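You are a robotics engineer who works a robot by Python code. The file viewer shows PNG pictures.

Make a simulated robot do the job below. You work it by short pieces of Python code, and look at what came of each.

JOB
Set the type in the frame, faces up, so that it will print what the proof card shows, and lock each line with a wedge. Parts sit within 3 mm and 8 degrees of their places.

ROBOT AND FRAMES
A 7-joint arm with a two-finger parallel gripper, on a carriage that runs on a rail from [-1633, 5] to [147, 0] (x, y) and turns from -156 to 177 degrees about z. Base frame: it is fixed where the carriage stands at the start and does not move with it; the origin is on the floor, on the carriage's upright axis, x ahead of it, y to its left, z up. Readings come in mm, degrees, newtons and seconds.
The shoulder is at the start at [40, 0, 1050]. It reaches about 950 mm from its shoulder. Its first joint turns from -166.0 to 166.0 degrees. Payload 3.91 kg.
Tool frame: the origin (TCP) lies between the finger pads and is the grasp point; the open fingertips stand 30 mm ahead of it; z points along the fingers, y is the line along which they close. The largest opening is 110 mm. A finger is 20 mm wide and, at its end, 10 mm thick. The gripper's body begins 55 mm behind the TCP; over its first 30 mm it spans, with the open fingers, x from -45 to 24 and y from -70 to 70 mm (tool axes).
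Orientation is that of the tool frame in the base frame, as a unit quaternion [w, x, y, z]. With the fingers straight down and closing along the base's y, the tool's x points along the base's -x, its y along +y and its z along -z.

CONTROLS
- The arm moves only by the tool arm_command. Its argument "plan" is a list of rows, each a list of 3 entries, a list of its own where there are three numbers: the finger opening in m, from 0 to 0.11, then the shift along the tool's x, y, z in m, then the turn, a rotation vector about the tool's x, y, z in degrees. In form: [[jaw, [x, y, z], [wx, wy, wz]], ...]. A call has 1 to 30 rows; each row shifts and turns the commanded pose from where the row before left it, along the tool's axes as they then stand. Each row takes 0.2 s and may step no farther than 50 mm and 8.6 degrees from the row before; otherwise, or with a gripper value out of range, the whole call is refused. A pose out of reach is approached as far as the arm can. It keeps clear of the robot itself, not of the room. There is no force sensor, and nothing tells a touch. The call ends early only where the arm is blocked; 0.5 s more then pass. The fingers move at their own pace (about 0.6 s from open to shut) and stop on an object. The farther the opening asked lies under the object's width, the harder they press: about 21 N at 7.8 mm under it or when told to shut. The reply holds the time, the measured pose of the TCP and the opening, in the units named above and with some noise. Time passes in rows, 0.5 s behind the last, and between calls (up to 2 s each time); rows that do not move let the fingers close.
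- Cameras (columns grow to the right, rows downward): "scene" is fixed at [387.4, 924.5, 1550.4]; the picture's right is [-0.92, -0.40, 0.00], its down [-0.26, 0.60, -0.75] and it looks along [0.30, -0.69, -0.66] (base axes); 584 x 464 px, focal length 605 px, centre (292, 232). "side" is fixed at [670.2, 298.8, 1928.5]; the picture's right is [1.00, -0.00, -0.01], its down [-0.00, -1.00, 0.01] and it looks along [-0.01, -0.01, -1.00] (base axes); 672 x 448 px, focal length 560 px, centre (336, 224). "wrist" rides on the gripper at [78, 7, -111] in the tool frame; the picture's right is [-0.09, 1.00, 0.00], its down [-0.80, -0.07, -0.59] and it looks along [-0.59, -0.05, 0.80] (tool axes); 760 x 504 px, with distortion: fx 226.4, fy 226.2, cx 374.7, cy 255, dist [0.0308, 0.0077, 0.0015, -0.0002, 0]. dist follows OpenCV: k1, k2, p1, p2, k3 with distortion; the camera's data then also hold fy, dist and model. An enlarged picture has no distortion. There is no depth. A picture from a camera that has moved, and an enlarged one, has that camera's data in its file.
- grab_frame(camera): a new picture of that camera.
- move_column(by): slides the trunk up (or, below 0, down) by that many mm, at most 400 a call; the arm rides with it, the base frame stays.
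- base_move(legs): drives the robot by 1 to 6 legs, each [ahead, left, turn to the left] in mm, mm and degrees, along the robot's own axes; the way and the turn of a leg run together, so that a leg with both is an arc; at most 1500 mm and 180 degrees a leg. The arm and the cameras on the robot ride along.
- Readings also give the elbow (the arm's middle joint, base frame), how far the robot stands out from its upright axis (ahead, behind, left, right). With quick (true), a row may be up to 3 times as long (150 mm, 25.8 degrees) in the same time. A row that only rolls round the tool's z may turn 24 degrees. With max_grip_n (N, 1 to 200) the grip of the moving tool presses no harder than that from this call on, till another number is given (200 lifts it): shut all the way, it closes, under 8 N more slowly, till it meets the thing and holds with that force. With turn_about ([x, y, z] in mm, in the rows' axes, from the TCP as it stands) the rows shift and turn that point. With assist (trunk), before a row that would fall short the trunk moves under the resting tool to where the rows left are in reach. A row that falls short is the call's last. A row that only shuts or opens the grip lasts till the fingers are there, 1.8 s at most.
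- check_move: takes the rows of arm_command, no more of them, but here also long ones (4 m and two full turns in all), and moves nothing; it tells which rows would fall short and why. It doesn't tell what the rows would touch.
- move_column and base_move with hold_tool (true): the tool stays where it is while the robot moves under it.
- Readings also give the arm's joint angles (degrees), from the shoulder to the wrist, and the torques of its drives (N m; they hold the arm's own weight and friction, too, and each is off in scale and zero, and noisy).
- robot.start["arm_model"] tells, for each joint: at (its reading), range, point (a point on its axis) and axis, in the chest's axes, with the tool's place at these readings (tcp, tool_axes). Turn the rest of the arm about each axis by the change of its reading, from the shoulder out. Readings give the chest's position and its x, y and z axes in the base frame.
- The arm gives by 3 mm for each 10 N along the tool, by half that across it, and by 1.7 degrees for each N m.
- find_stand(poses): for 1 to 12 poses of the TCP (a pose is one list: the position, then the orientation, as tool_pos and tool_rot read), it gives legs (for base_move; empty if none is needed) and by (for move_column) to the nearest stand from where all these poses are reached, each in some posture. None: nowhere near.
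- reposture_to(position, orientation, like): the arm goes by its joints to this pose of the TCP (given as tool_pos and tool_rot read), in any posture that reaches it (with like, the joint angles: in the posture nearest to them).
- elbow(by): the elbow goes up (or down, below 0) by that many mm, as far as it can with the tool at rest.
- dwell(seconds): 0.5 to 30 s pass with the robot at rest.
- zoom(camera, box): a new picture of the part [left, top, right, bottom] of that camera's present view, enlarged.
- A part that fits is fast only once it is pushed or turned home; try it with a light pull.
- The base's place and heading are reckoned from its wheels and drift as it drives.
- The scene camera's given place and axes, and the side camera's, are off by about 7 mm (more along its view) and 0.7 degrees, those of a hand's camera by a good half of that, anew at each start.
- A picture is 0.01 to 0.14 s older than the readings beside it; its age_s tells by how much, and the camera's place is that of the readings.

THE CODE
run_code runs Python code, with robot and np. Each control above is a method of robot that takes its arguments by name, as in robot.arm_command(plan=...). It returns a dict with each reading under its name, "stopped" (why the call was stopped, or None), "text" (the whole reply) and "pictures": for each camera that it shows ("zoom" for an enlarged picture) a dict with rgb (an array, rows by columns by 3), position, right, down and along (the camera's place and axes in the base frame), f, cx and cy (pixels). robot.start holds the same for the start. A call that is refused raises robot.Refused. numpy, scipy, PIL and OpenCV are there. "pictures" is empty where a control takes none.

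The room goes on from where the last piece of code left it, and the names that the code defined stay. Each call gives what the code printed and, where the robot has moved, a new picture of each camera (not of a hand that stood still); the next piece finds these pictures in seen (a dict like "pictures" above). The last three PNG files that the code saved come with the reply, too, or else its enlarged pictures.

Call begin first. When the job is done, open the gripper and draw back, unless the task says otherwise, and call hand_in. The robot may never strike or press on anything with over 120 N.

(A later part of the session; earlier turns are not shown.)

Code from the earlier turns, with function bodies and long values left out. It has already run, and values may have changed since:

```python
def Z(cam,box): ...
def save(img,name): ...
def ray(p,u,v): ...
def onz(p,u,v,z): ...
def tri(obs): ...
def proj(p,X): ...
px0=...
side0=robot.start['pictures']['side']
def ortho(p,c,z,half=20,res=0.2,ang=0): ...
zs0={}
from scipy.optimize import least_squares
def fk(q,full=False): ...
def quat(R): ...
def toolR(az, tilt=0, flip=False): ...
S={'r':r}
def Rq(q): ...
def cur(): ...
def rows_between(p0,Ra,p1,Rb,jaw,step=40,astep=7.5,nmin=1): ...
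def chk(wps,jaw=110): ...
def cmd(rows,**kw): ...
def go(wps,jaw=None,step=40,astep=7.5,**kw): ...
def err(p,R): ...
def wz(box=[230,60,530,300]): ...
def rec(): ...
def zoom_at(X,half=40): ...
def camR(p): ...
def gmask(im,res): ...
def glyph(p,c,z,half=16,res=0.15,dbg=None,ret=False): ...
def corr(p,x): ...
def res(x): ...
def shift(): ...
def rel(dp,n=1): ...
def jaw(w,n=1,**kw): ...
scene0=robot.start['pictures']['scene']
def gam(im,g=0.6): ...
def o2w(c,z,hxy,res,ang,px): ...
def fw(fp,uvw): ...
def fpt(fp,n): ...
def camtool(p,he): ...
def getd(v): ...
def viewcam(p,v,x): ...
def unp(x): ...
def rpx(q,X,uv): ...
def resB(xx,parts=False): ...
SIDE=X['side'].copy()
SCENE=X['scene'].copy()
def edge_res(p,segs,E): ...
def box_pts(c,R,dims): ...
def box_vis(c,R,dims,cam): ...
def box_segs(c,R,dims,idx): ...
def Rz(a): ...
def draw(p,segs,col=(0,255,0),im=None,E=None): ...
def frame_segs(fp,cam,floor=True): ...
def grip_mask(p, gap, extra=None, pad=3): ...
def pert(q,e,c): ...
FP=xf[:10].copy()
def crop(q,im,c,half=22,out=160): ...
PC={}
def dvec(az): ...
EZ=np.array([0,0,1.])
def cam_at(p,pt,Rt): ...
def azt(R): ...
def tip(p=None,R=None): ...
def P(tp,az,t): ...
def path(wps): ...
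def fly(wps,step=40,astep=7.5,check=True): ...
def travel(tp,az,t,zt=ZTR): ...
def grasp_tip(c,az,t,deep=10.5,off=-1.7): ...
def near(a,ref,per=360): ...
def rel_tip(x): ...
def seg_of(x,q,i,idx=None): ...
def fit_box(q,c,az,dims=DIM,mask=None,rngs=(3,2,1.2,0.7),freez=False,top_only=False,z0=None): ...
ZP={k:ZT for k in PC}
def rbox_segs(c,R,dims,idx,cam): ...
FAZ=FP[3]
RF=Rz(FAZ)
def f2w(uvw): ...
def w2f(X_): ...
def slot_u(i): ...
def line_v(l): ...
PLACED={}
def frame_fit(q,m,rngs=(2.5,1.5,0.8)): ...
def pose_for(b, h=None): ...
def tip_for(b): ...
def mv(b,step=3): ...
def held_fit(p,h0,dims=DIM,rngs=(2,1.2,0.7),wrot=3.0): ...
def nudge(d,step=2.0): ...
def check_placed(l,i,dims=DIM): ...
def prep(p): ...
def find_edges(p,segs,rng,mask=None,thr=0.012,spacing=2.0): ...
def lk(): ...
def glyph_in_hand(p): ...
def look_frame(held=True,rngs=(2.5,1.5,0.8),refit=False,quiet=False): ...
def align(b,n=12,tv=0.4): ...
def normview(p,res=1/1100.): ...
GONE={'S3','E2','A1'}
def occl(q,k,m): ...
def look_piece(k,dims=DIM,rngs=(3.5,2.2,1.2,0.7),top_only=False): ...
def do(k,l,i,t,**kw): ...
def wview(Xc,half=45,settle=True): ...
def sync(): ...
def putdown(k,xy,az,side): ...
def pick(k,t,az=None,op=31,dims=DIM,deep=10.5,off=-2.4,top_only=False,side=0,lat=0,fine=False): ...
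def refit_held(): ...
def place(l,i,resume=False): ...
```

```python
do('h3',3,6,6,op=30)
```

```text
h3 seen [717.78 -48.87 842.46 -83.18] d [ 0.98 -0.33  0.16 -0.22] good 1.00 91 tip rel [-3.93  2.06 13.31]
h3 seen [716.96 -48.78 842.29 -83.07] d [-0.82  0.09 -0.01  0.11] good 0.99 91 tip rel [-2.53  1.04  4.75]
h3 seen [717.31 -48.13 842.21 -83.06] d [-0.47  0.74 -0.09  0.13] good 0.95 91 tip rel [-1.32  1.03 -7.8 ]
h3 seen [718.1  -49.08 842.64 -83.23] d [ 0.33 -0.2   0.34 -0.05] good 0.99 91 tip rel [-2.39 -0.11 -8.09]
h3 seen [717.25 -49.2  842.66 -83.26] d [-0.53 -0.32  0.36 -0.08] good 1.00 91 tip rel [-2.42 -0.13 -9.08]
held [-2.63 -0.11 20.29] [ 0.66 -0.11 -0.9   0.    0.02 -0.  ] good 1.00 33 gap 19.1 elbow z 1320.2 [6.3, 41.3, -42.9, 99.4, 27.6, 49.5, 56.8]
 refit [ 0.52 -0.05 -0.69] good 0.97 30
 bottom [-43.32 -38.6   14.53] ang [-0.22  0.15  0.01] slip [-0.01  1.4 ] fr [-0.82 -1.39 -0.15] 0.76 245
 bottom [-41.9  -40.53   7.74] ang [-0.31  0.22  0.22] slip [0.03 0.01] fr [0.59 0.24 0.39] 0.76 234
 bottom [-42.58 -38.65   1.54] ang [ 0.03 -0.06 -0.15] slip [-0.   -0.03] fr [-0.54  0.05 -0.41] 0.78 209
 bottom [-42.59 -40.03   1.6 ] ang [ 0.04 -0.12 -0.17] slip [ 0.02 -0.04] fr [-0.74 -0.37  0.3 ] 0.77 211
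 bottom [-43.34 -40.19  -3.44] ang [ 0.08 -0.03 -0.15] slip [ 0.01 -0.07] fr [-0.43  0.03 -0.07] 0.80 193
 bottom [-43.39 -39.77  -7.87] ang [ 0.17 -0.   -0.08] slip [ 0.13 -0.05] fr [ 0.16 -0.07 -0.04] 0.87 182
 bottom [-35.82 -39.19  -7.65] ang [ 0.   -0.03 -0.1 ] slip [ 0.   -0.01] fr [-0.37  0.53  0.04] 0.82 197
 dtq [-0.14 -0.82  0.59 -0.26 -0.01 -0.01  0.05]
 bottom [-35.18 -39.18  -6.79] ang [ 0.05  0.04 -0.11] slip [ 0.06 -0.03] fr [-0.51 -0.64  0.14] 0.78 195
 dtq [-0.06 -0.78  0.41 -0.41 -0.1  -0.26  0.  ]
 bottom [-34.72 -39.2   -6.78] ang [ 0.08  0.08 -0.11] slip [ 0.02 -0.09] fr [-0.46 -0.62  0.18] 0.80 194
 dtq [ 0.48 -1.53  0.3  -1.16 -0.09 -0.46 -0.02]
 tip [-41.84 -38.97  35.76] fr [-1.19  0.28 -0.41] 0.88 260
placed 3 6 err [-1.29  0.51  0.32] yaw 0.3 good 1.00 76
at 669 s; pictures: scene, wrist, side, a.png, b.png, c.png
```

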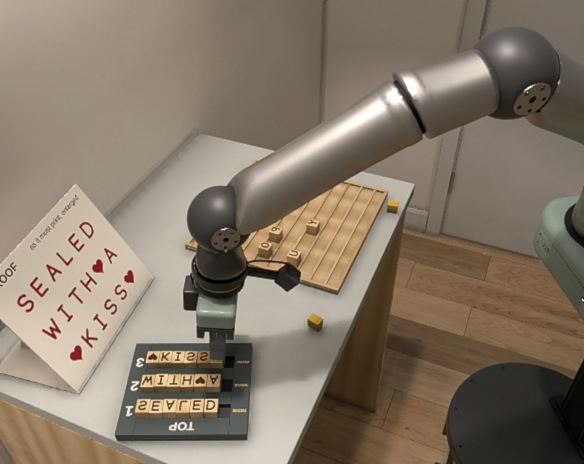

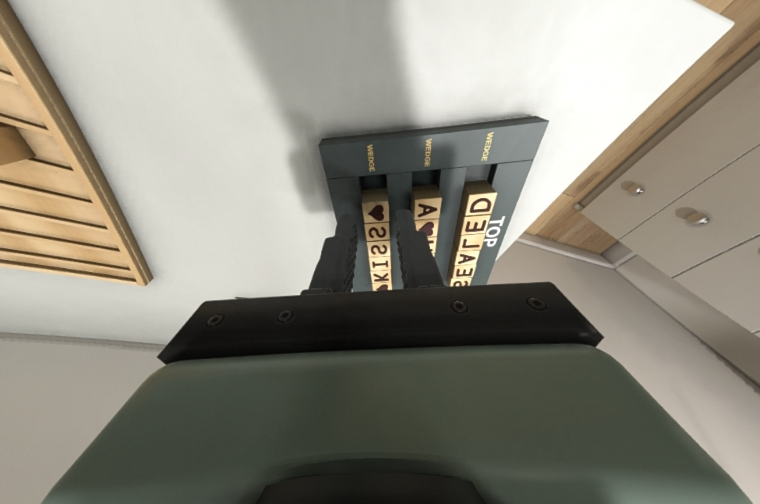

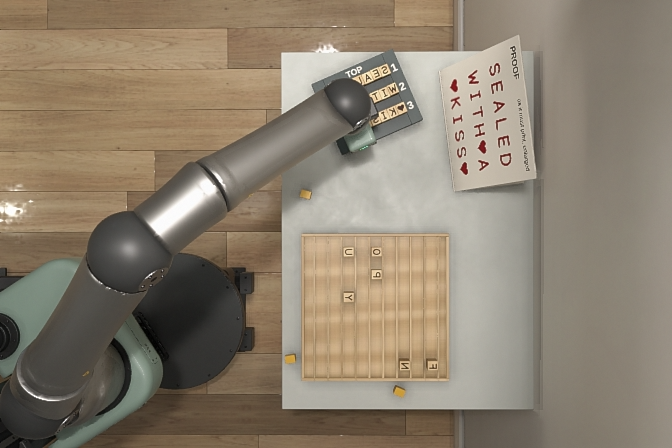

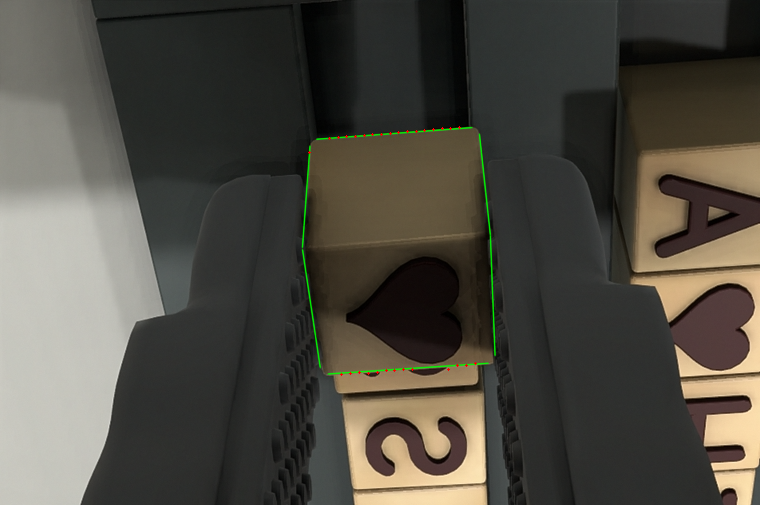

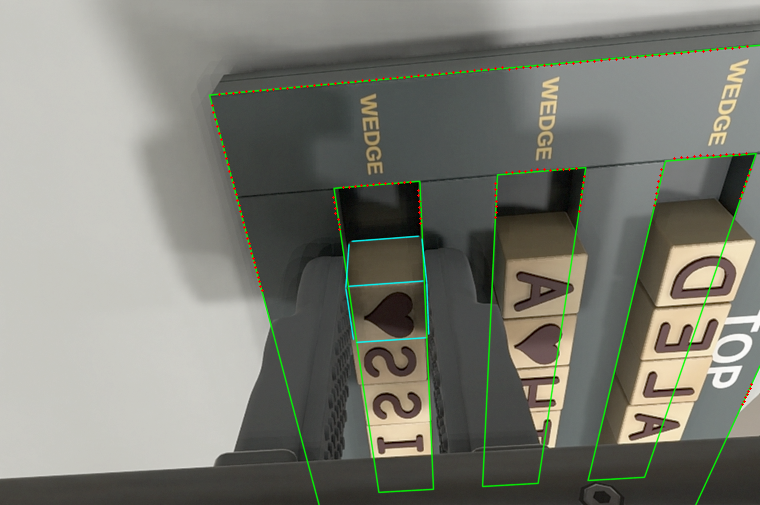

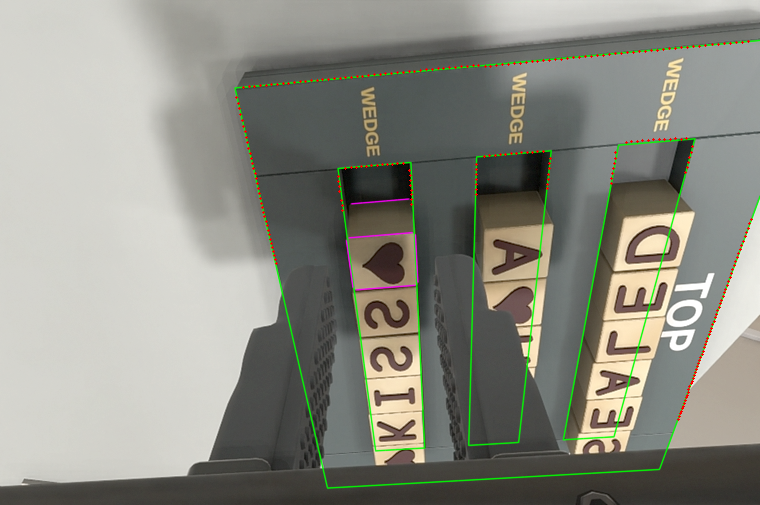

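```python
jaw(70)
W1=np.array([594.5,353,838.])
WV=[]
for az,t in [(73,25),(30,15),(-17,38)]:
    travel(W1+EZ*27+12*dvec(az),az,t)
    q,pt,Rt,p=wview(W1-[0,0,9],42);S['cmd']=(pt,Rt);WV.append(q)
save(WV[0]['rgb'],'a.png');save(WV[2]['rgb'],'b.png')
zf=Z('side',[305,45,435,160]);save(ortho(corr(zf,SIDE),FP[:2],852.5,(92,80),0.2,FAZ),'c.png')
```

```text
at 678 s; pictures: scene, wrist, side, a.png, b.png, c.png
```

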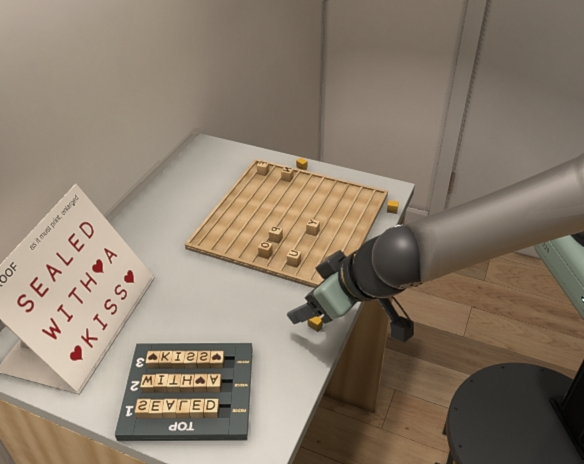

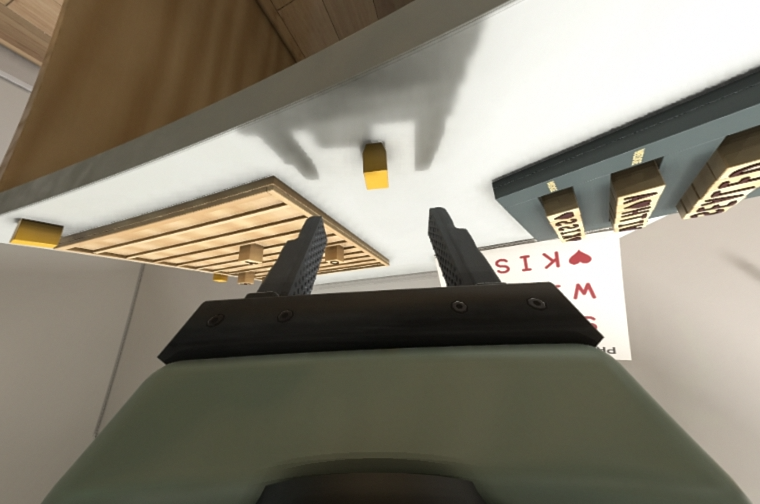

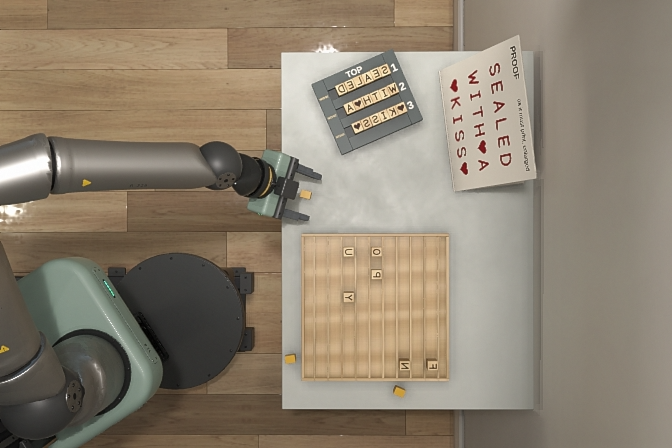

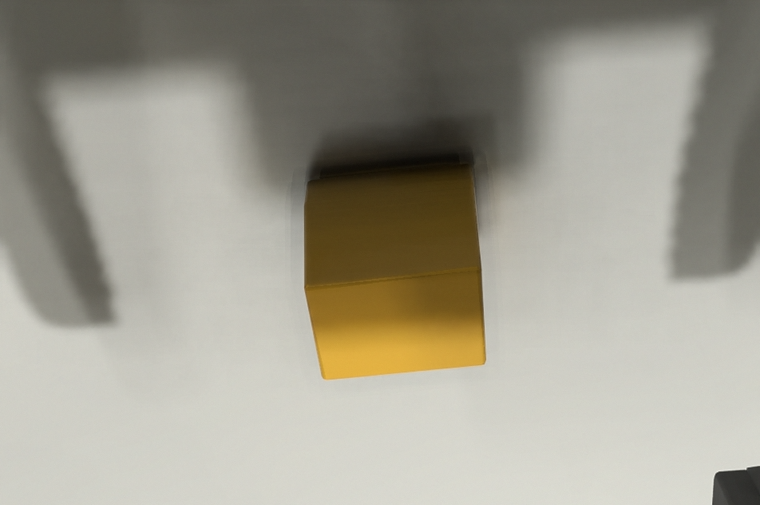

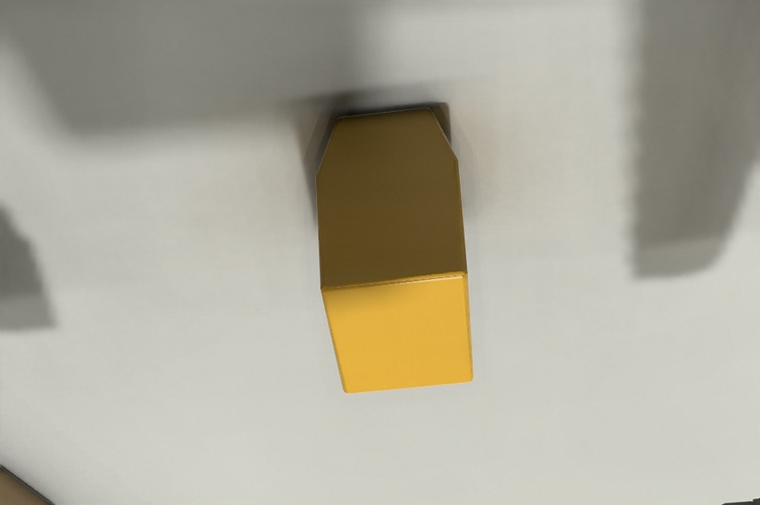

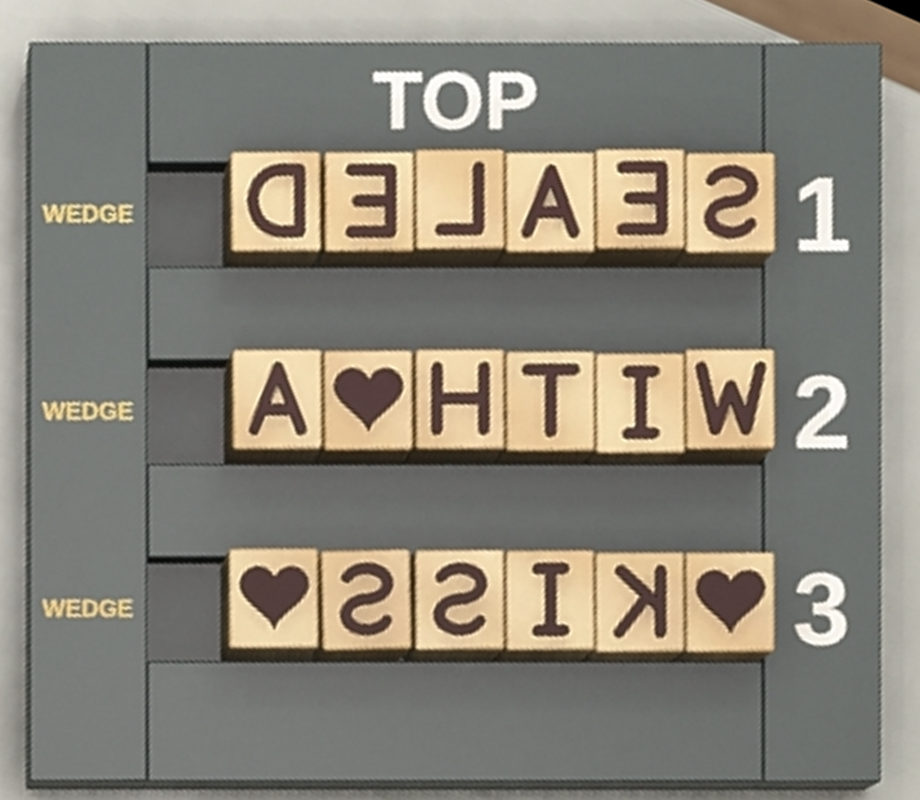

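```python
def wpts(x):
    cx,cy,az,a,b,h,hs,a2=x[:8];z=819.55
    f=lambda su,sv,aa,zz:np.array([cx,cy,0])+Rz(az)@[su*aa/2,sv*b/2,0]+[0,0,z+zz]
    return f,(a,a2,h,hs)
def wres(x):
    f,(a,a2,h,hs)=wpts(x);o=[]
    q2=pert(WV[2],np.r_[x[8:11],0,0,0],WV[2]['position']);q0=pert(WV[0],np.r_[x[11:14],0,0,0],WV[0]['position'])
    # box x axis = az 73; view 2 looks along -y of the box, its picture right is +x
    for X_,uv in [(f(-1,1,a,h),(321,290)),(f(1,1,a,h),(468,272)),(f(-1,-1,a,h),(344,393)),(f(1,-1,a,h),(474,381)),(f(-1,1,a,hs),(316,177)),(f(1,1,a,hs),(458,160)),(f(-1,1,a2,0),(336,117)),(f(1,1,a2,0),(430,108))]:o+=list(rpx(q2,X_,uv)/0.15)
    for X_,uv in [(f(-1,-1,a,h),(304,288)),(f(-1,1,a,h),(482,267)),(f(1,-1,a,h),(322,380)),(f(1,1,a,h),(487,364)),(f(-1,-1,a2,0),(308,180)),(f(-1,1,a2,0),(472,164))]:o+=list(rpx(q0,X_,uv)/0.15)
    return np.r_[o,x[8:]/0.55]
s=least_squares(wres,np.r_[594.5,353,73,15.5,20,19,6,10,np.zeros(6)],loss='soft_l1');print(s.x,s.fun*0.15)
WX=s.x.copy()
qf=corr(zf,SIDE);prep(qf)
xq,piv,fg,E,sg=frame_fit(qf,None);print(xq,fg);qf=pert(qf,xq,piv)
for l in (1,2,3):
    o=[]
    for i in range(1,7):
        x,good,n,sg=fit_box(qf,f2w([slot_u(i)-0.5,line_v(l),13.75]),FAZ,top_only=True,rngs=(1.5,1,0.7))
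        o.append(np.r_[(w2f(x[:3])-[slot_u(i),line_v(l),0])[:2],x[3]-FAZ])
    print(l,np.array(o).T)
```

```text
[593.25 355.03  74.37  14.88  19.9   20.43   7.02   9.87  -0.28   0.11  -0.58   0.28  -0.11   0.02] [-0.06 -0.28 -0.11  0.06  0.08  0.05 -0.06  0.01 -0.03 -0.09  0.05  0.09  0.1   0.07  0.03 -0.09  0.03 -0.27 -0.01  0.08  0.15  0.03 -0.02  0.06
 -0.12  0.09 -0.03 -0.13 -0.08  0.03 -0.16  0.08 -0.03  0.01]
[ 4.72  2.47 -5.46 -0.09  0.27  0.1 ] 0.6482164821648216
1 [[ 0.06  0.07  0.14  0.17  0.11 -0.04]
 [-0.42  0.31 -0.36  0.23 -0.28 -0.25]
 [ 0.41  0.43  0.54  0.37  0.16  0.45]]
2 [[ 0.33  0.13  0.22  0.2   0.09  0.32]
 [ 0.24 -0.56 -0.21  0.16 -0.04  0.1 ]
 [ 0.37  0.46  0.43  0.4   0.47  0.26]]
3 [[ 0.39  0.14  0.23  0.18 -0.47 -0.32]
 [-0.35 -0.37  0.    0.06  0.02  0.32]
 [ 0.32  0.49  0.45  0.45  1.26  0.29]]
at 678 s; pictures: none, as the robot has not moved
```

```python
WD=np.array([15.0,20.0,20.45,0.35])
_rb=rbox_segs
def rbox_segs(c,R,dims,idx,cam):
    out=_rb(c,R,dims,idx,cam)
    if min(dims[0],dims[1])>16:return out
    ax=0 if dims[0]<dims[1] else 1;h=dims[2];o=[]
    for i,(A,B) in zip(idx,out):
        a,b=R.T@(A-c),R.T@(B-c)
        if i>=8: b[2]=-h+7.0
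        elif i>=4:
            a[ax]*=9.9/15;b[ax]*=9.9/15
        o.append((c+R@a,c+R@b))
    return o
tiles=[]
for k,a_ in dict(w1=74,w2=98,w3=65).items():
    q=corr(zs0[k],SIDE);prep(q);c=onz(corr(side0,SIDE),*px0[k],838);c[2]=840
    x,good,n,sg=fit_box(q,c,a_,WD,rngs=(3,2,1,0.7));PC[k]=x;ZP[k]=840.0;print(k,x,good,n)
    tiles.append(crop(q,draw(q,sg),x[:3],30,300))
save(np.hstack(tiles),'b.png')
travel(W1+EZ*60,20,10)
pick('w1',5,dims=WD,deep=8.5,off=-4,op=30);GONE.add('w1')
```

```text
w1 [592.83 354.97 840.    73.28] 1.0 75
w2 [560.64  32.83 840.    97.31] 0.8157894736842105 76
w3 [773.98 -31.65 840.    65.36] 0.8441558441558441 77
w1 seen [592.21 355.46 839.85  74.77] d [-0.62  0.49 -0.15  1.49] good 0.91 76 tip rel [-2.93  0.5  18.36]
w1 seen [593.14 354.53 839.75  74.18] d [ 0.93 -0.93 -0.25 -0.59] good 0.89 76 tip rel [-4.04 -1.3   4.25]
w1 seen [592.93 354.75 839.9   74.91] d [ 0.72 -0.72 -0.1   0.14] good 0.91 76 tip rel [-4.56  0.08 -7.13]
held [-4.7  -0.   22.67] [ 0.46  0.   -0.62 -0.    0.02  0.01] good 1.00 34 gap 19.1 elbow z 1356.0 [-8.2, 31.3, -4.3, 104.2, 8.5, 41.2, -44.1]
at 689 s; pictures: scene, wrist, side, b.png, a.png
```

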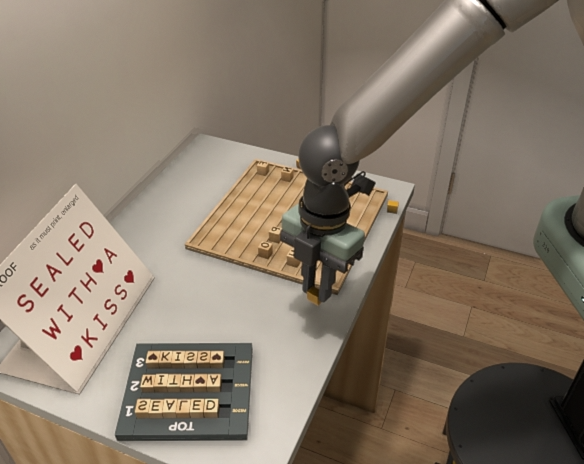

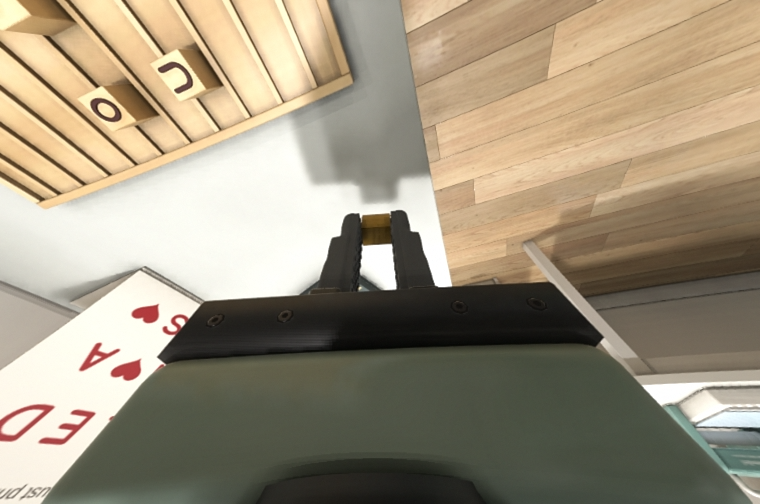

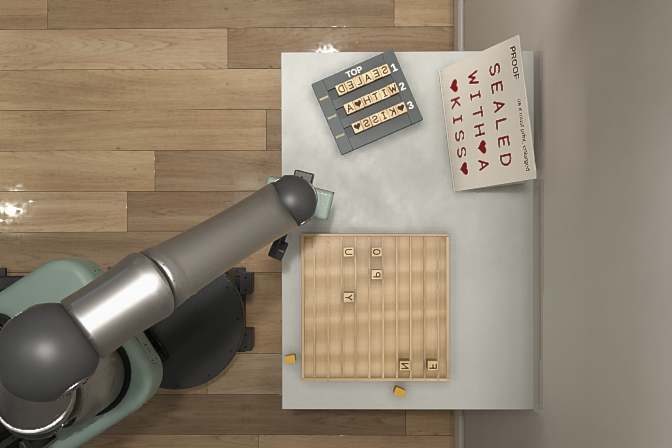

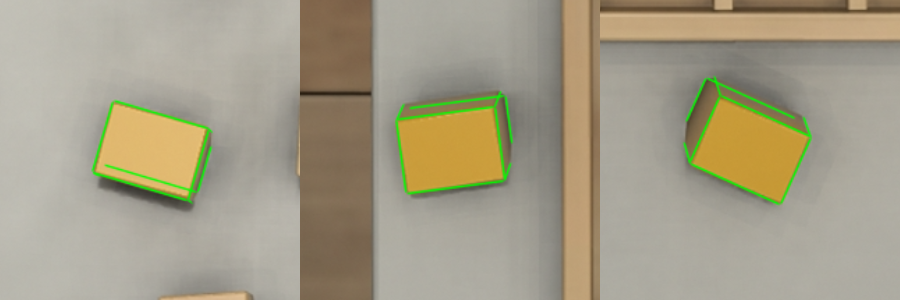

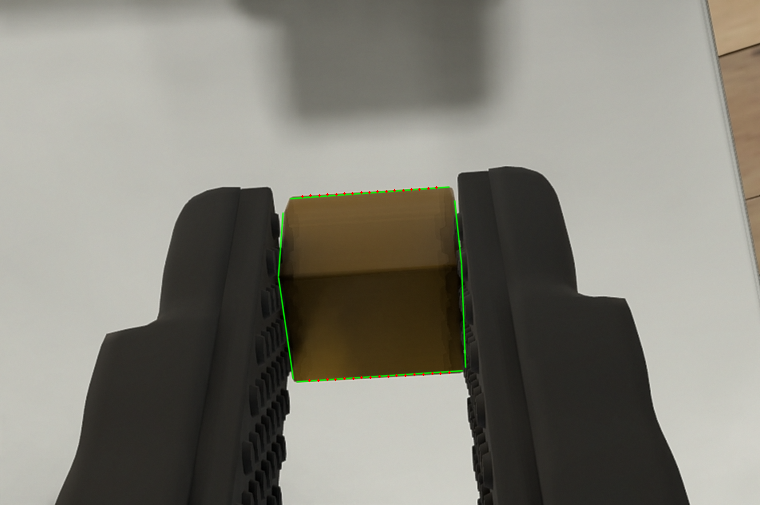

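```python
import warnings;warnings.simplefilter('ignore')
def side_view(l,name='c.png'):
    u,v=proj(corr(scene0,SCENE),f2w([-50,line_v(l),10]))[0]
    p=Z('scene',[int(u-30),int(v-24),int(u+30),int(v+24)]);save(gam(p['rgb'],0.75),name);return p
UW=-54.3
def wedge_hover(l):
    S['paz']=FAZ;S['gref']=0;v=line_v(l)
    travel(tip_for([UW,v,24]),FAZ,S['pt']);refit_held()
    S['held']=(S['held'][0]*[1,0,1]+[0,-0.03,0],S['held'][1])
    b,ang=look_frame(rngs=(3.5,2,1.2,0.8))
    if S['fg']<0.55 or np.abs(b-[UW,v,24]).max()>5.5:save(S['dbg'],'b.png');raise RuntimeError('hover')
    go([pose_for([UW-0.5,v,17])],step=5);b,ang=look_frame()
    nudge([0.7*(UW-0.8-b[0]),0.7*(v-b[1]),9-b[2]],step=2.5);look_frame()
    save(S['dbg'],'b.png');side_view(l)
wedge_hover(1)
```

```text
refit [ 0.62  0.   -0.64] good 1.00 33
 bottom [-54.4   42.79  22.24] ang [-0.12  0.21  0.28] slip [nan nan] fr [0.31 0.38 0.27] 0.87 274
 bottom [-54.34  39.17  17.62] ang [-0.06  0.21 -0.21] slip [nan nan] fr [-0.51 -0.35 -0.78] 0.86 256
 bottom [-54.79  39.54   9.93] ang [-0.1   0.19 -0.22] slip [nan nan] fr [ 0.02 -1.    0.9 ] 0.88 236
at 695 s; pictures: scene, wrist, side, a.png, b.png, c.png
```

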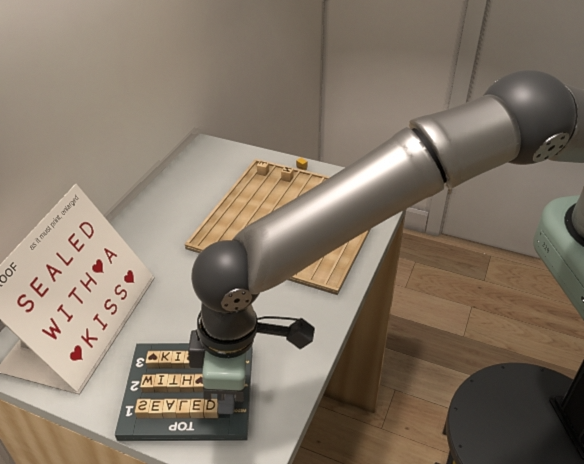

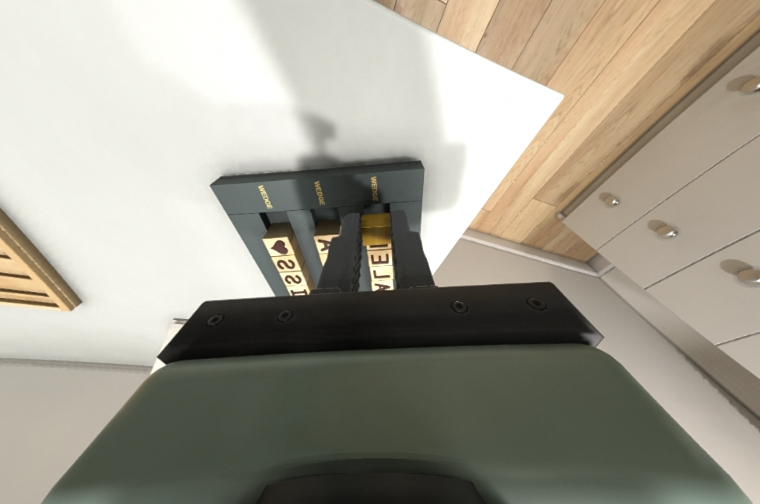

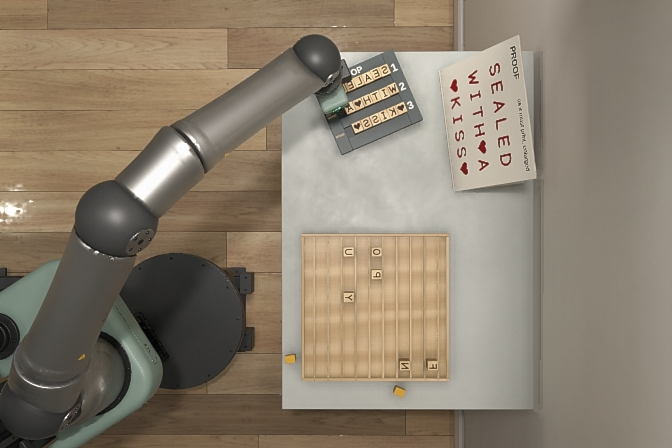

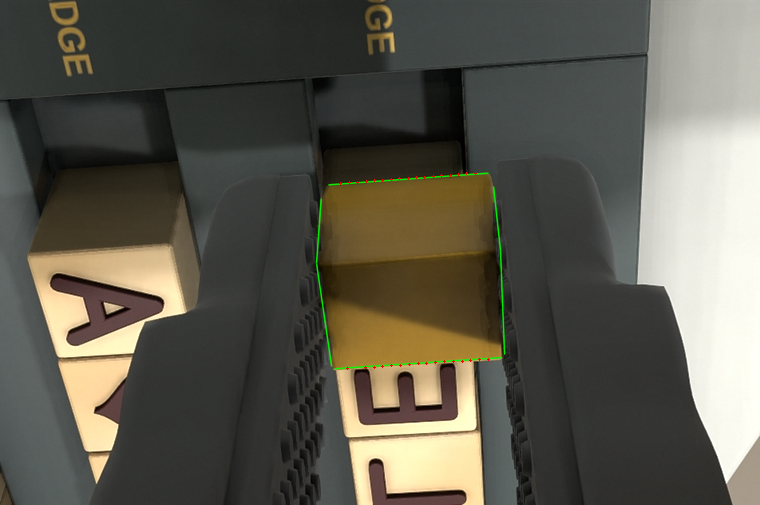

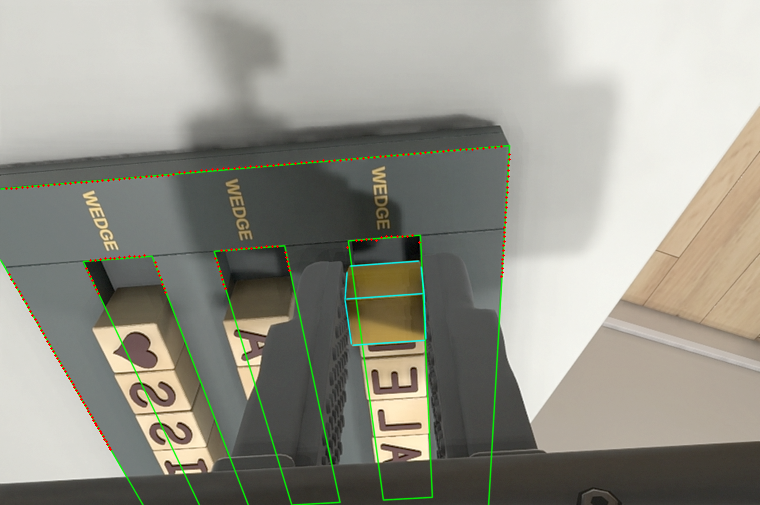

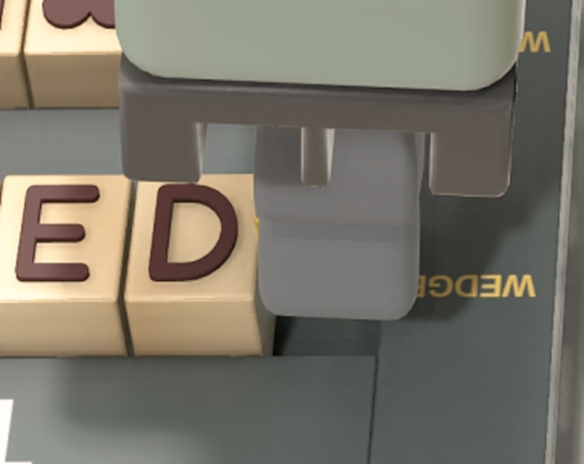

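```python
def align_w(b,n=12,tv=0.38):
    b=np.array(b,float)
    for i in range(n):
        bm,ang=look_frame()
        if S['fg']<0.5 or S['fn']<80:raise RuntimeError('frame fit')
        e=b-bm
        if abs(e[1])<tv and -0.7<e[0]<1.2 and -1.3<e[2]<1.3 and abs(ang[2])<0.6:return bm
        p,R=S['cmd'];d=e*[0.7,0.8,0.85]
        if abs(ang[2])>0.45: R=Rz(-0.7*ang[2])@R
        go([(p+RF@(d+[0,0,2.5]),R),(p+RF@d,R)],step=2.6)
    raise RuntimeError('not aligned')
def wedge_in(l):
    v=line_v(l);tq=np.array(S['r']['joint torques'])
    for tr in range(4):
        b=align_w([UW-0.3,v,2.2]);print(' dtq',np.array(S['r']['joint torques'])-tq)
        nudge([0,0.4*(v-b[1]),-3.0-b[2]],step=1.7);b,ang=look_frame();dt=np.array(S['r']['joint torques'])-tq;print(' dtq',dt)
        if b[2]<-1.4 and dt[1]<2.5:break
        print('not in; lifting');nudge([0,0,5])
    else: raise RuntimeError('no entry')
    nudge([0.6*(UW-b[0]),0.5*(v-b[1]),-6.5-b[2]],step=1.5);b,_=look_frame();print(' dtq',np.array(S['r']['joint torques'])-tq)
    nudge([0.6*(UW-b[0]),0,-9.3-b[2]],step=1.2);b,_=look_frame();print(' dtq',np.array(S['r']['joint torques'])-tq)
    save(S['dbg'],'b.png');side_view(l);return tq
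tq0=wedge_in(1)
```

```text
bottom [-54.77  39.51   9.97] ang [-0.09  0.19 -0.22] slip [nan nan] fr [ 0.05 -1.02  0.94] 0.88 235
 bottom [-54.76  39.44   4.38] ang [-0.09  0.11 -0.19] slip [nan nan] fr [-0.57 -0.73  0.09] 0.94 208
 bottom [-54.76  38.93   1.87] ang [-0.05  0.14 -0.21] slip [nan nan] fr [-0.97 -0.99  0.16] 0.92 202
 bottom [-54.76  39.24   1.06] ang [-0.09  0.1  -0.21] slip [nan nan] fr [-0.18 -0.57  0.3 ] 0.94 202
 bottom [-54.51  40.15   2.67] ang [-0.07  0.14 -0.21] slip [nan nan] fr [-0.42 -0.87 -0.57] 0.94 206
 dtq [ 0.15 -0.24 -0.01  0.61  0.   -0.03 -0.06]
 bottom [-54.89  40.87  -0.82] ang [-0.    0.06 -0.2 ] slip [nan nan] fr [-0.31 -0.75 -0.71] 0.95 196
 dtq [ 0.18  2.38  0.34  1.73 -0.05 -0.07 -0.01]
not in; lifting
 bottom [-54.18  40.81   2.09] ang [ 0.04  0.05 -0.21] slip [nan nan] fr [ 0.01 -1.23 -0.14] 0.94 203
 bottom [-55.18  38.8    1.41] ang [-0.04  0.12 -0.23] slip [nan nan] fr [ 0.85 -0.18  0.27] 0.94 202
 bottom [-54.56  40.19   2.65] ang [-0.04  0.04 -0.2 ] slip [nan nan] fr [-0.71  0.53 -0.3 ] 0.95 204
 bottom [-54.59  40.16   1.94] ang [-0.04  0.06 -0.22] slip [nan nan] fr [ 0.28 -0.16  0.02] 0.95 206
 dtq [ 0.13 -0.4  -0.46  0.75 -0.04 -0.09 -0.01]
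 bottom [-53.81  40.54  -0.87] ang [ 0.18 -0.02 -0.15] slip [nan nan] fr [ 0.39 -0.67  0.44] 0.96 200
 dtq [ 0.54  2.81  0.25  1.81 -0.12 -0.27  0.  ]
not in; lifting
 bottom [-53.84  39.4    2.19] ang [-0.08  0.02 -0.21] slip [nan nan] fr [-0.48 -1.7   0.51] 0.97 205
 bottom [-54.84  39.8    1.83] ang [ 0.07 -0.04 -0.18] slip [nan nan] fr [ 0.56 -0.89 -0.01] 0.94 204
 dtq [ 0.44 -0.25 -0.53  0.79 -0.02 -0.07  0.03]
 bottom [-54.27  39.99  -2.39] ang [-0.06  0.05 -0.22] slip [nan nan] fr [-0.31 -0.54  0.23] 0.95 198
 dtq [ 0.08 -0.44 -0.3   0.63 -0.03  0.01 -0.03]
 bottom [-54.3   39.98  -6.11] ang [ 0.02 -0.04 -0.2 ] slip [nan nan] fr [-0.74 -0.69 -0.1 ] 0.97 187
 dtq [ 0.35 -0.2   0.08  0.5   0.   -0.02 -0.03]
 bottom [-54.07  40.   -10.52] ang [-0.03 -0.02 -0.21] slip [nan nan] fr [-0.06  0.44 -0.28] 0.98 178
 dtq [-0.02 -0.83 -0.73  0.74  0.   -0.01  0.  ]
at 717 s; pictures: scene, wrist, side, b.png, c.png
```

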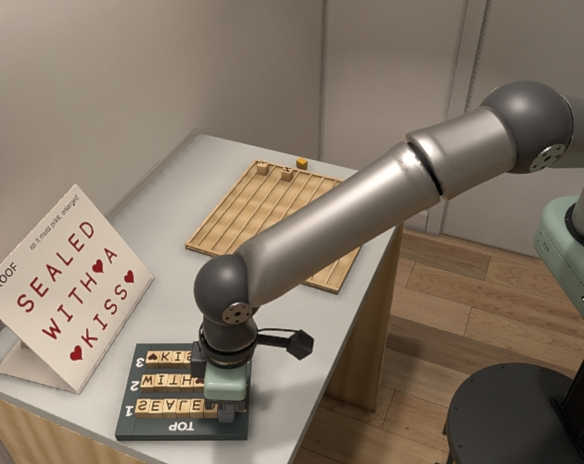

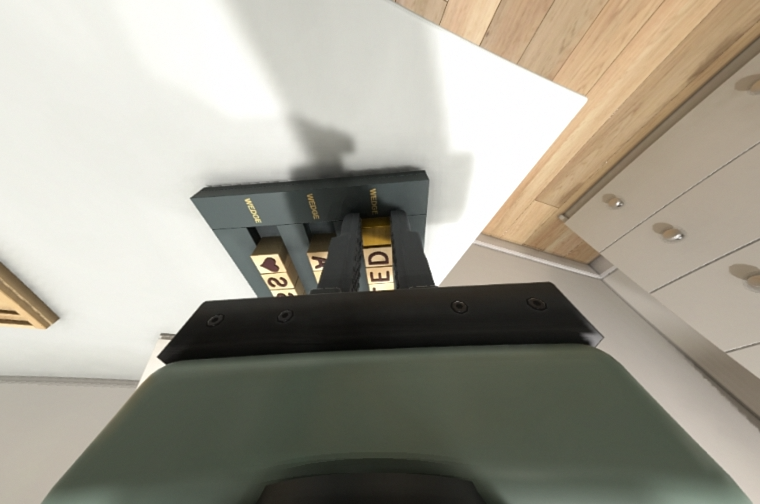

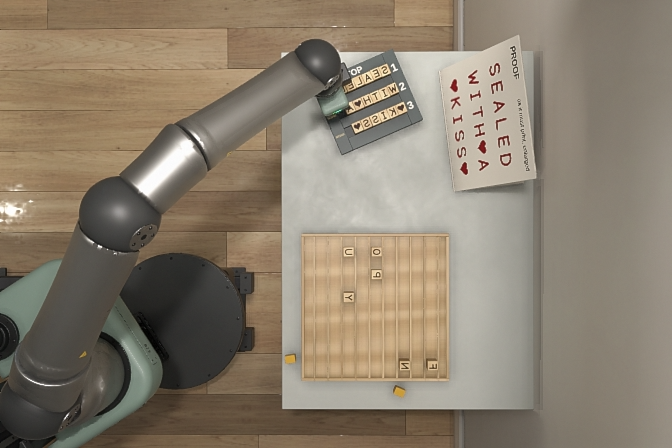

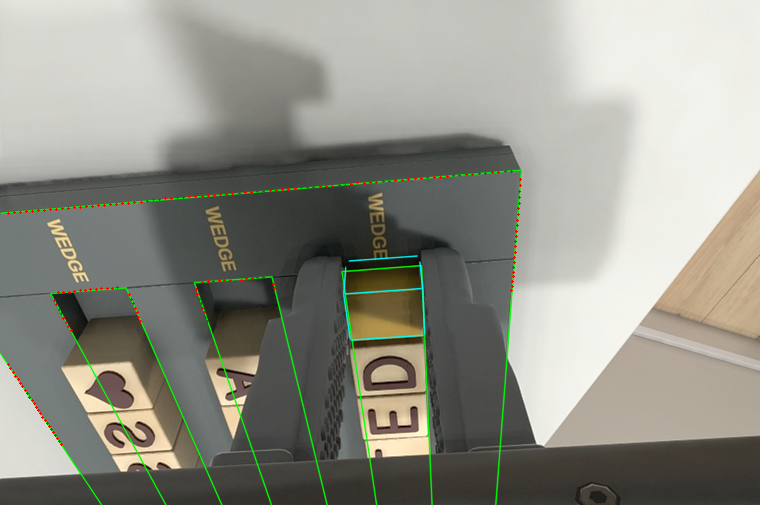

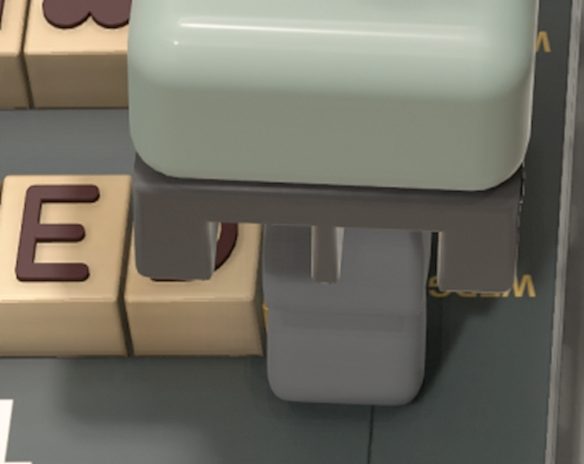

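```python
for j in range(4):
    nudge([0,0,-1.0]);b,_=look_frame();dt=np.array(S['r']['joint torques'])-tq0;print(' dtq',dt,'tip z %.1f'%w2f(tip())[2])
    if dt[1]>2.0:break
save(S['dbg'],'b.png');side_view(1)
q,pt,Rt,p=wview(tip(),42);save(gam(p['rgb'],0.75),'a.png')
```

```text
bottom [-53.77  39.81 -10.6 ] ang [-0.09 -0.11 -0.2 ] slip [nan nan] fr [-0.09  0.41 -0.24] 0.97 179
 dtq [-0.36  1.29  0.66  1.66  0.12  0.22  0.04] tip z 2.3
 bottom [-53.83  39.81 -10.53] ang [-0.11 -0.14 -0.22] slip [nan nan] fr [-0.07 -0.28 -0.51] 0.96 178
 dtq [-1.76  3.03  1.27  2.96  0.41  0.44 -0.01] tip z 2.3
at 719 s; pictures: scene, wrist, side, b.png, c.png, a.png
```

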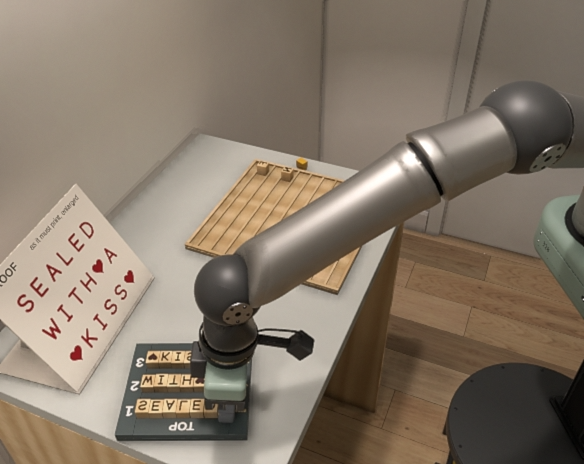

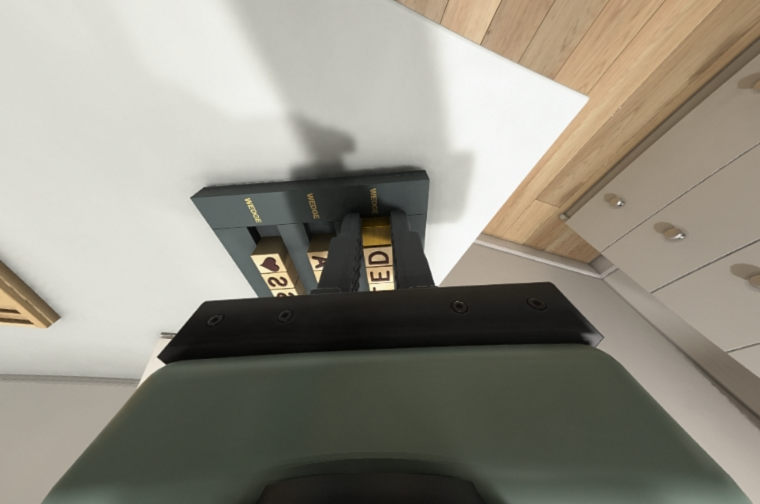

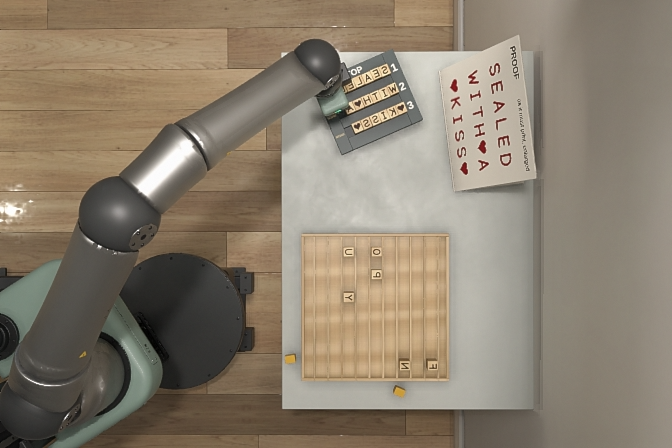

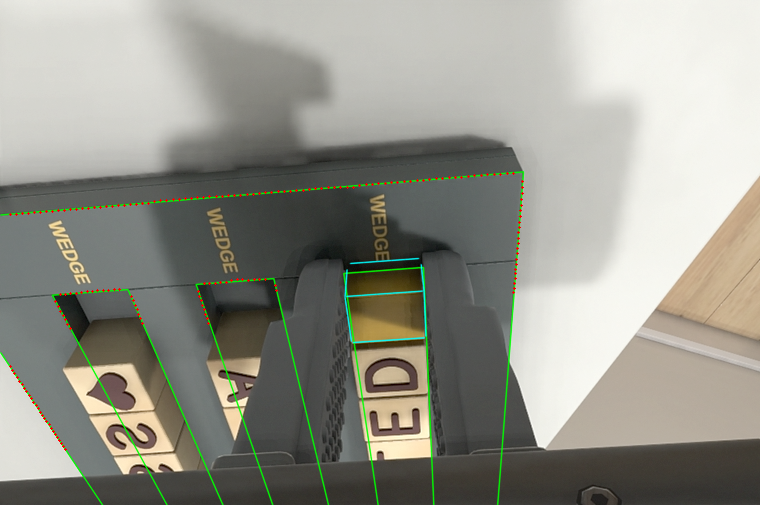

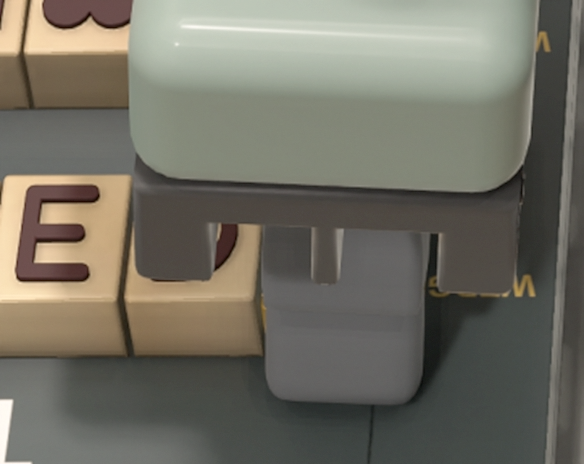

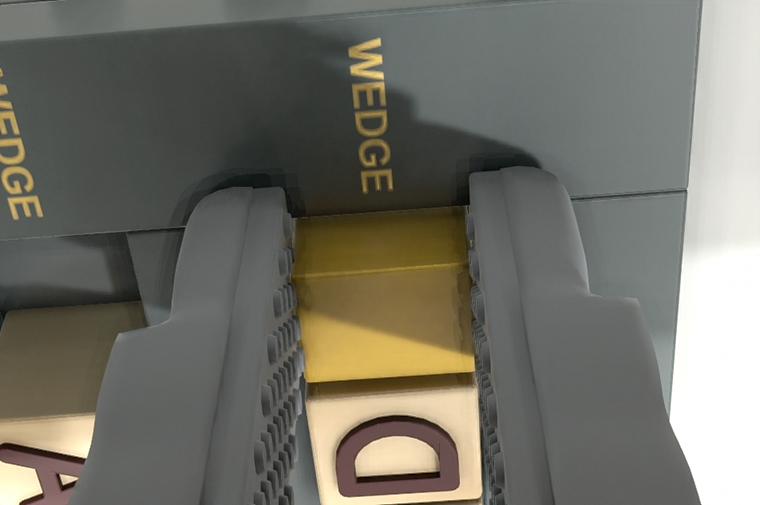

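```python
nudge([0,0,1.0]);jaw(26.5);nudge([0,0,14],step=5);nudge([-4,0,16],step=10)
WEDGED={}
def scene_height(l,name='c.png'):
    # heights of the near top edges of the wedge and of the last type, seen by the scene camera
    u,v=proj(corr(scene0,SCENE),f2w([-48,line_v(l),8]))[0]
    p=Z('scene',[int(u-24),int(v-19),int(u+24),int(v+19)]);q=corr(p,SCENE)
    sg=[(f2w([-70,line_v(l)+10.5,0]),f2w([-25,line_v(l)+10.5,0])),(f2w([-62,line_v(l)+10,11.45]),f2w([-47,line_v(l)+10,11.45])),(f2w([-46,line_v(l)+10,13.75]),f2w([-28,line_v(l)+10,13.75]))]
    save(draw(q,sg,im=gam(p['rgb'],0.75)),name);return p
travel(f2w([-110,line_v(1),55]),FAZ,5)
look_frame(held=False);save(S['dbg'],'b.png');hp0=scene_height(1)
```

```text
tip [-112.44   39.52   54.39] fr [ 0.33 -0.62 -0.76] 0.96 175
at 723 s; pictures: scene, wrist, side, b.png, c.png
```

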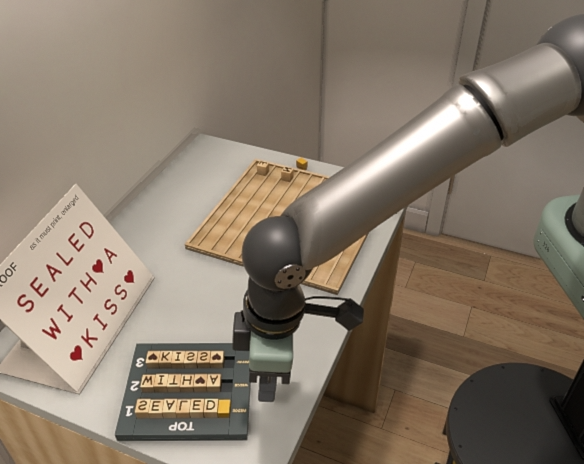

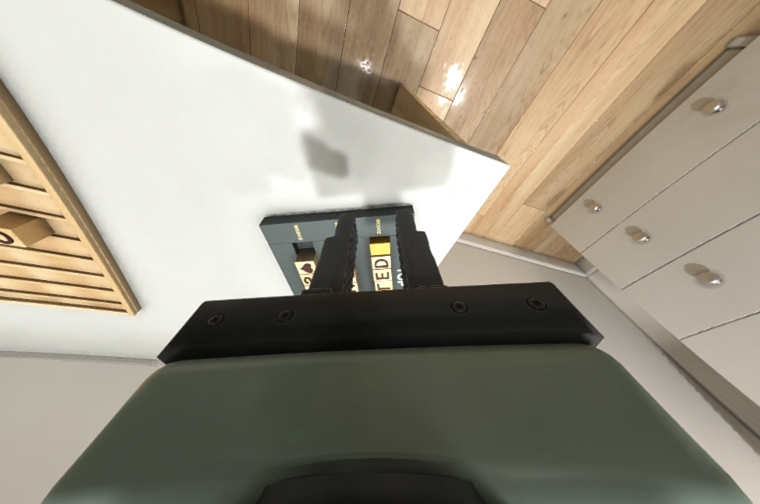

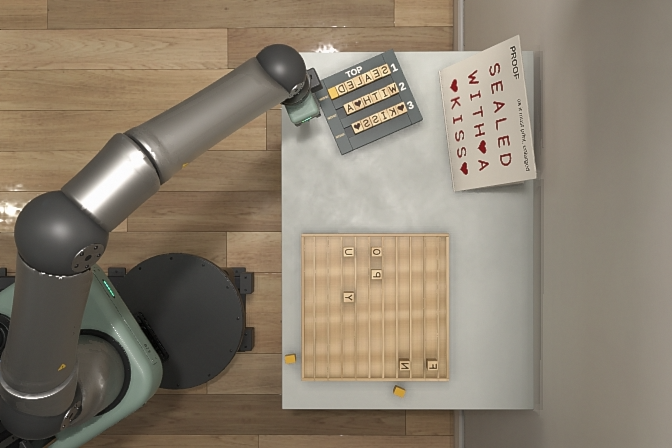

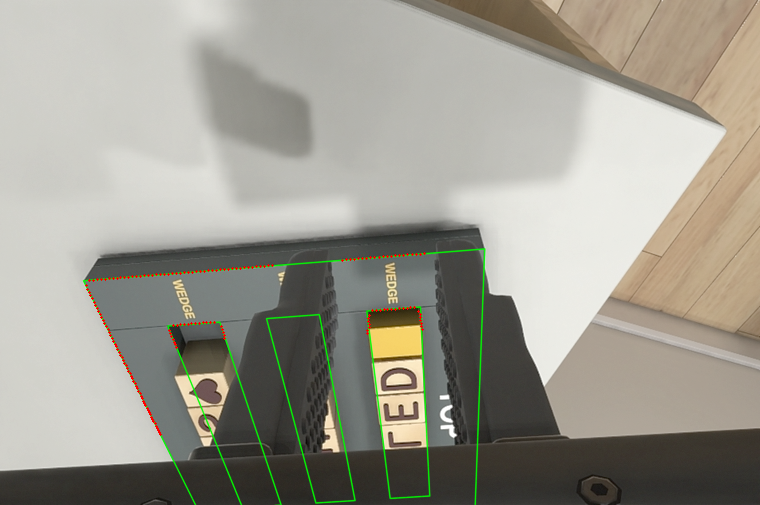

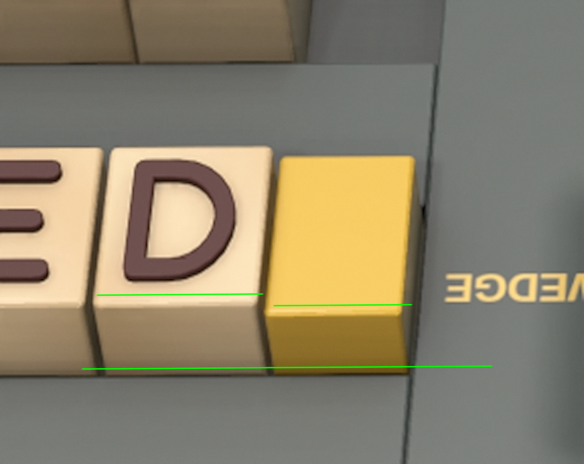

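```python
PLACED[(1,7)]=-53.5
def wedge_finish(l,tq):
    for j in range(5):
        dt=np.array(S['r']['joint torques'])-tq
        if dt[1]>2.0:break
        nudge([0,0,-1.0]);b,_=look_frame();print(' dtq',np.array(S['r']['joint torques'])-tq,'tip z %.1f'%w2f(tip())[2])
    nudge([0,0,1.0]);jaw(26.5);nudge([0,0,14],step=5);nudge([-4,0,16],step=10)
    PLACED[(l,7)]=-53.5
    travel(f2w([-110,line_v(l),55]),FAZ,5);return scene_height(l)
pick('w3',5,dims=WD,deep=7.8,off=-4,op=26.5,fine=True);GONE.add('w3')
wedge_hover(2)
```

```text
w3 seen [774.94 -31.63 840.03  67.14] d [0.96 0.03 0.03 1.79] good 0.68 76 tip rel [-0.64 -1.1  16.17]
w3 seen [775.16 -30.93 839.96  66.88] d [ 0.22  0.7  -0.04 -0.26] good 0.79 76 tip rel [-3.65 -0.51  6.36]
w3 seen [774.85 -31.8  839.9   66.81] d [-0.09 -0.18 -0.1  -0.33] good 0.71 76 tip rel [-4.3   0.3  -6.98]
held [-4.3   0.   22.86] [ 0.6   0.   -0.57 -0.    0.02  0.01] good 0.97 34 gap 19.0 elbow z 1314.4 [35.0, 40.3, -7.7, 87.0, 12.6, 52.2, -83.0]
 refit [ 0.42  0.   -0.34] good 1.00 29
 bottom [-55.    -0.56  25.79] ang [-0.13  0.06  0.4 ] slip [nan nan] fr [ 0.08 -0.19 -0.76] 0.91 303
 bottom [-55.3    0.36  15.94] ang [-0.08  0.12 -0.09] slip [nan nan] fr [-0.72 -0.14  0.17] 0.92 286
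 bottom [-56.71   0.02   9.04] ang [-0.02  0.07 -0.08] slip [nan nan] fr [-0.38 -0.28  0.54] 0.94 271
at 741 s; pictures: scene, wrist, side, a.png, b.png, c.png
```

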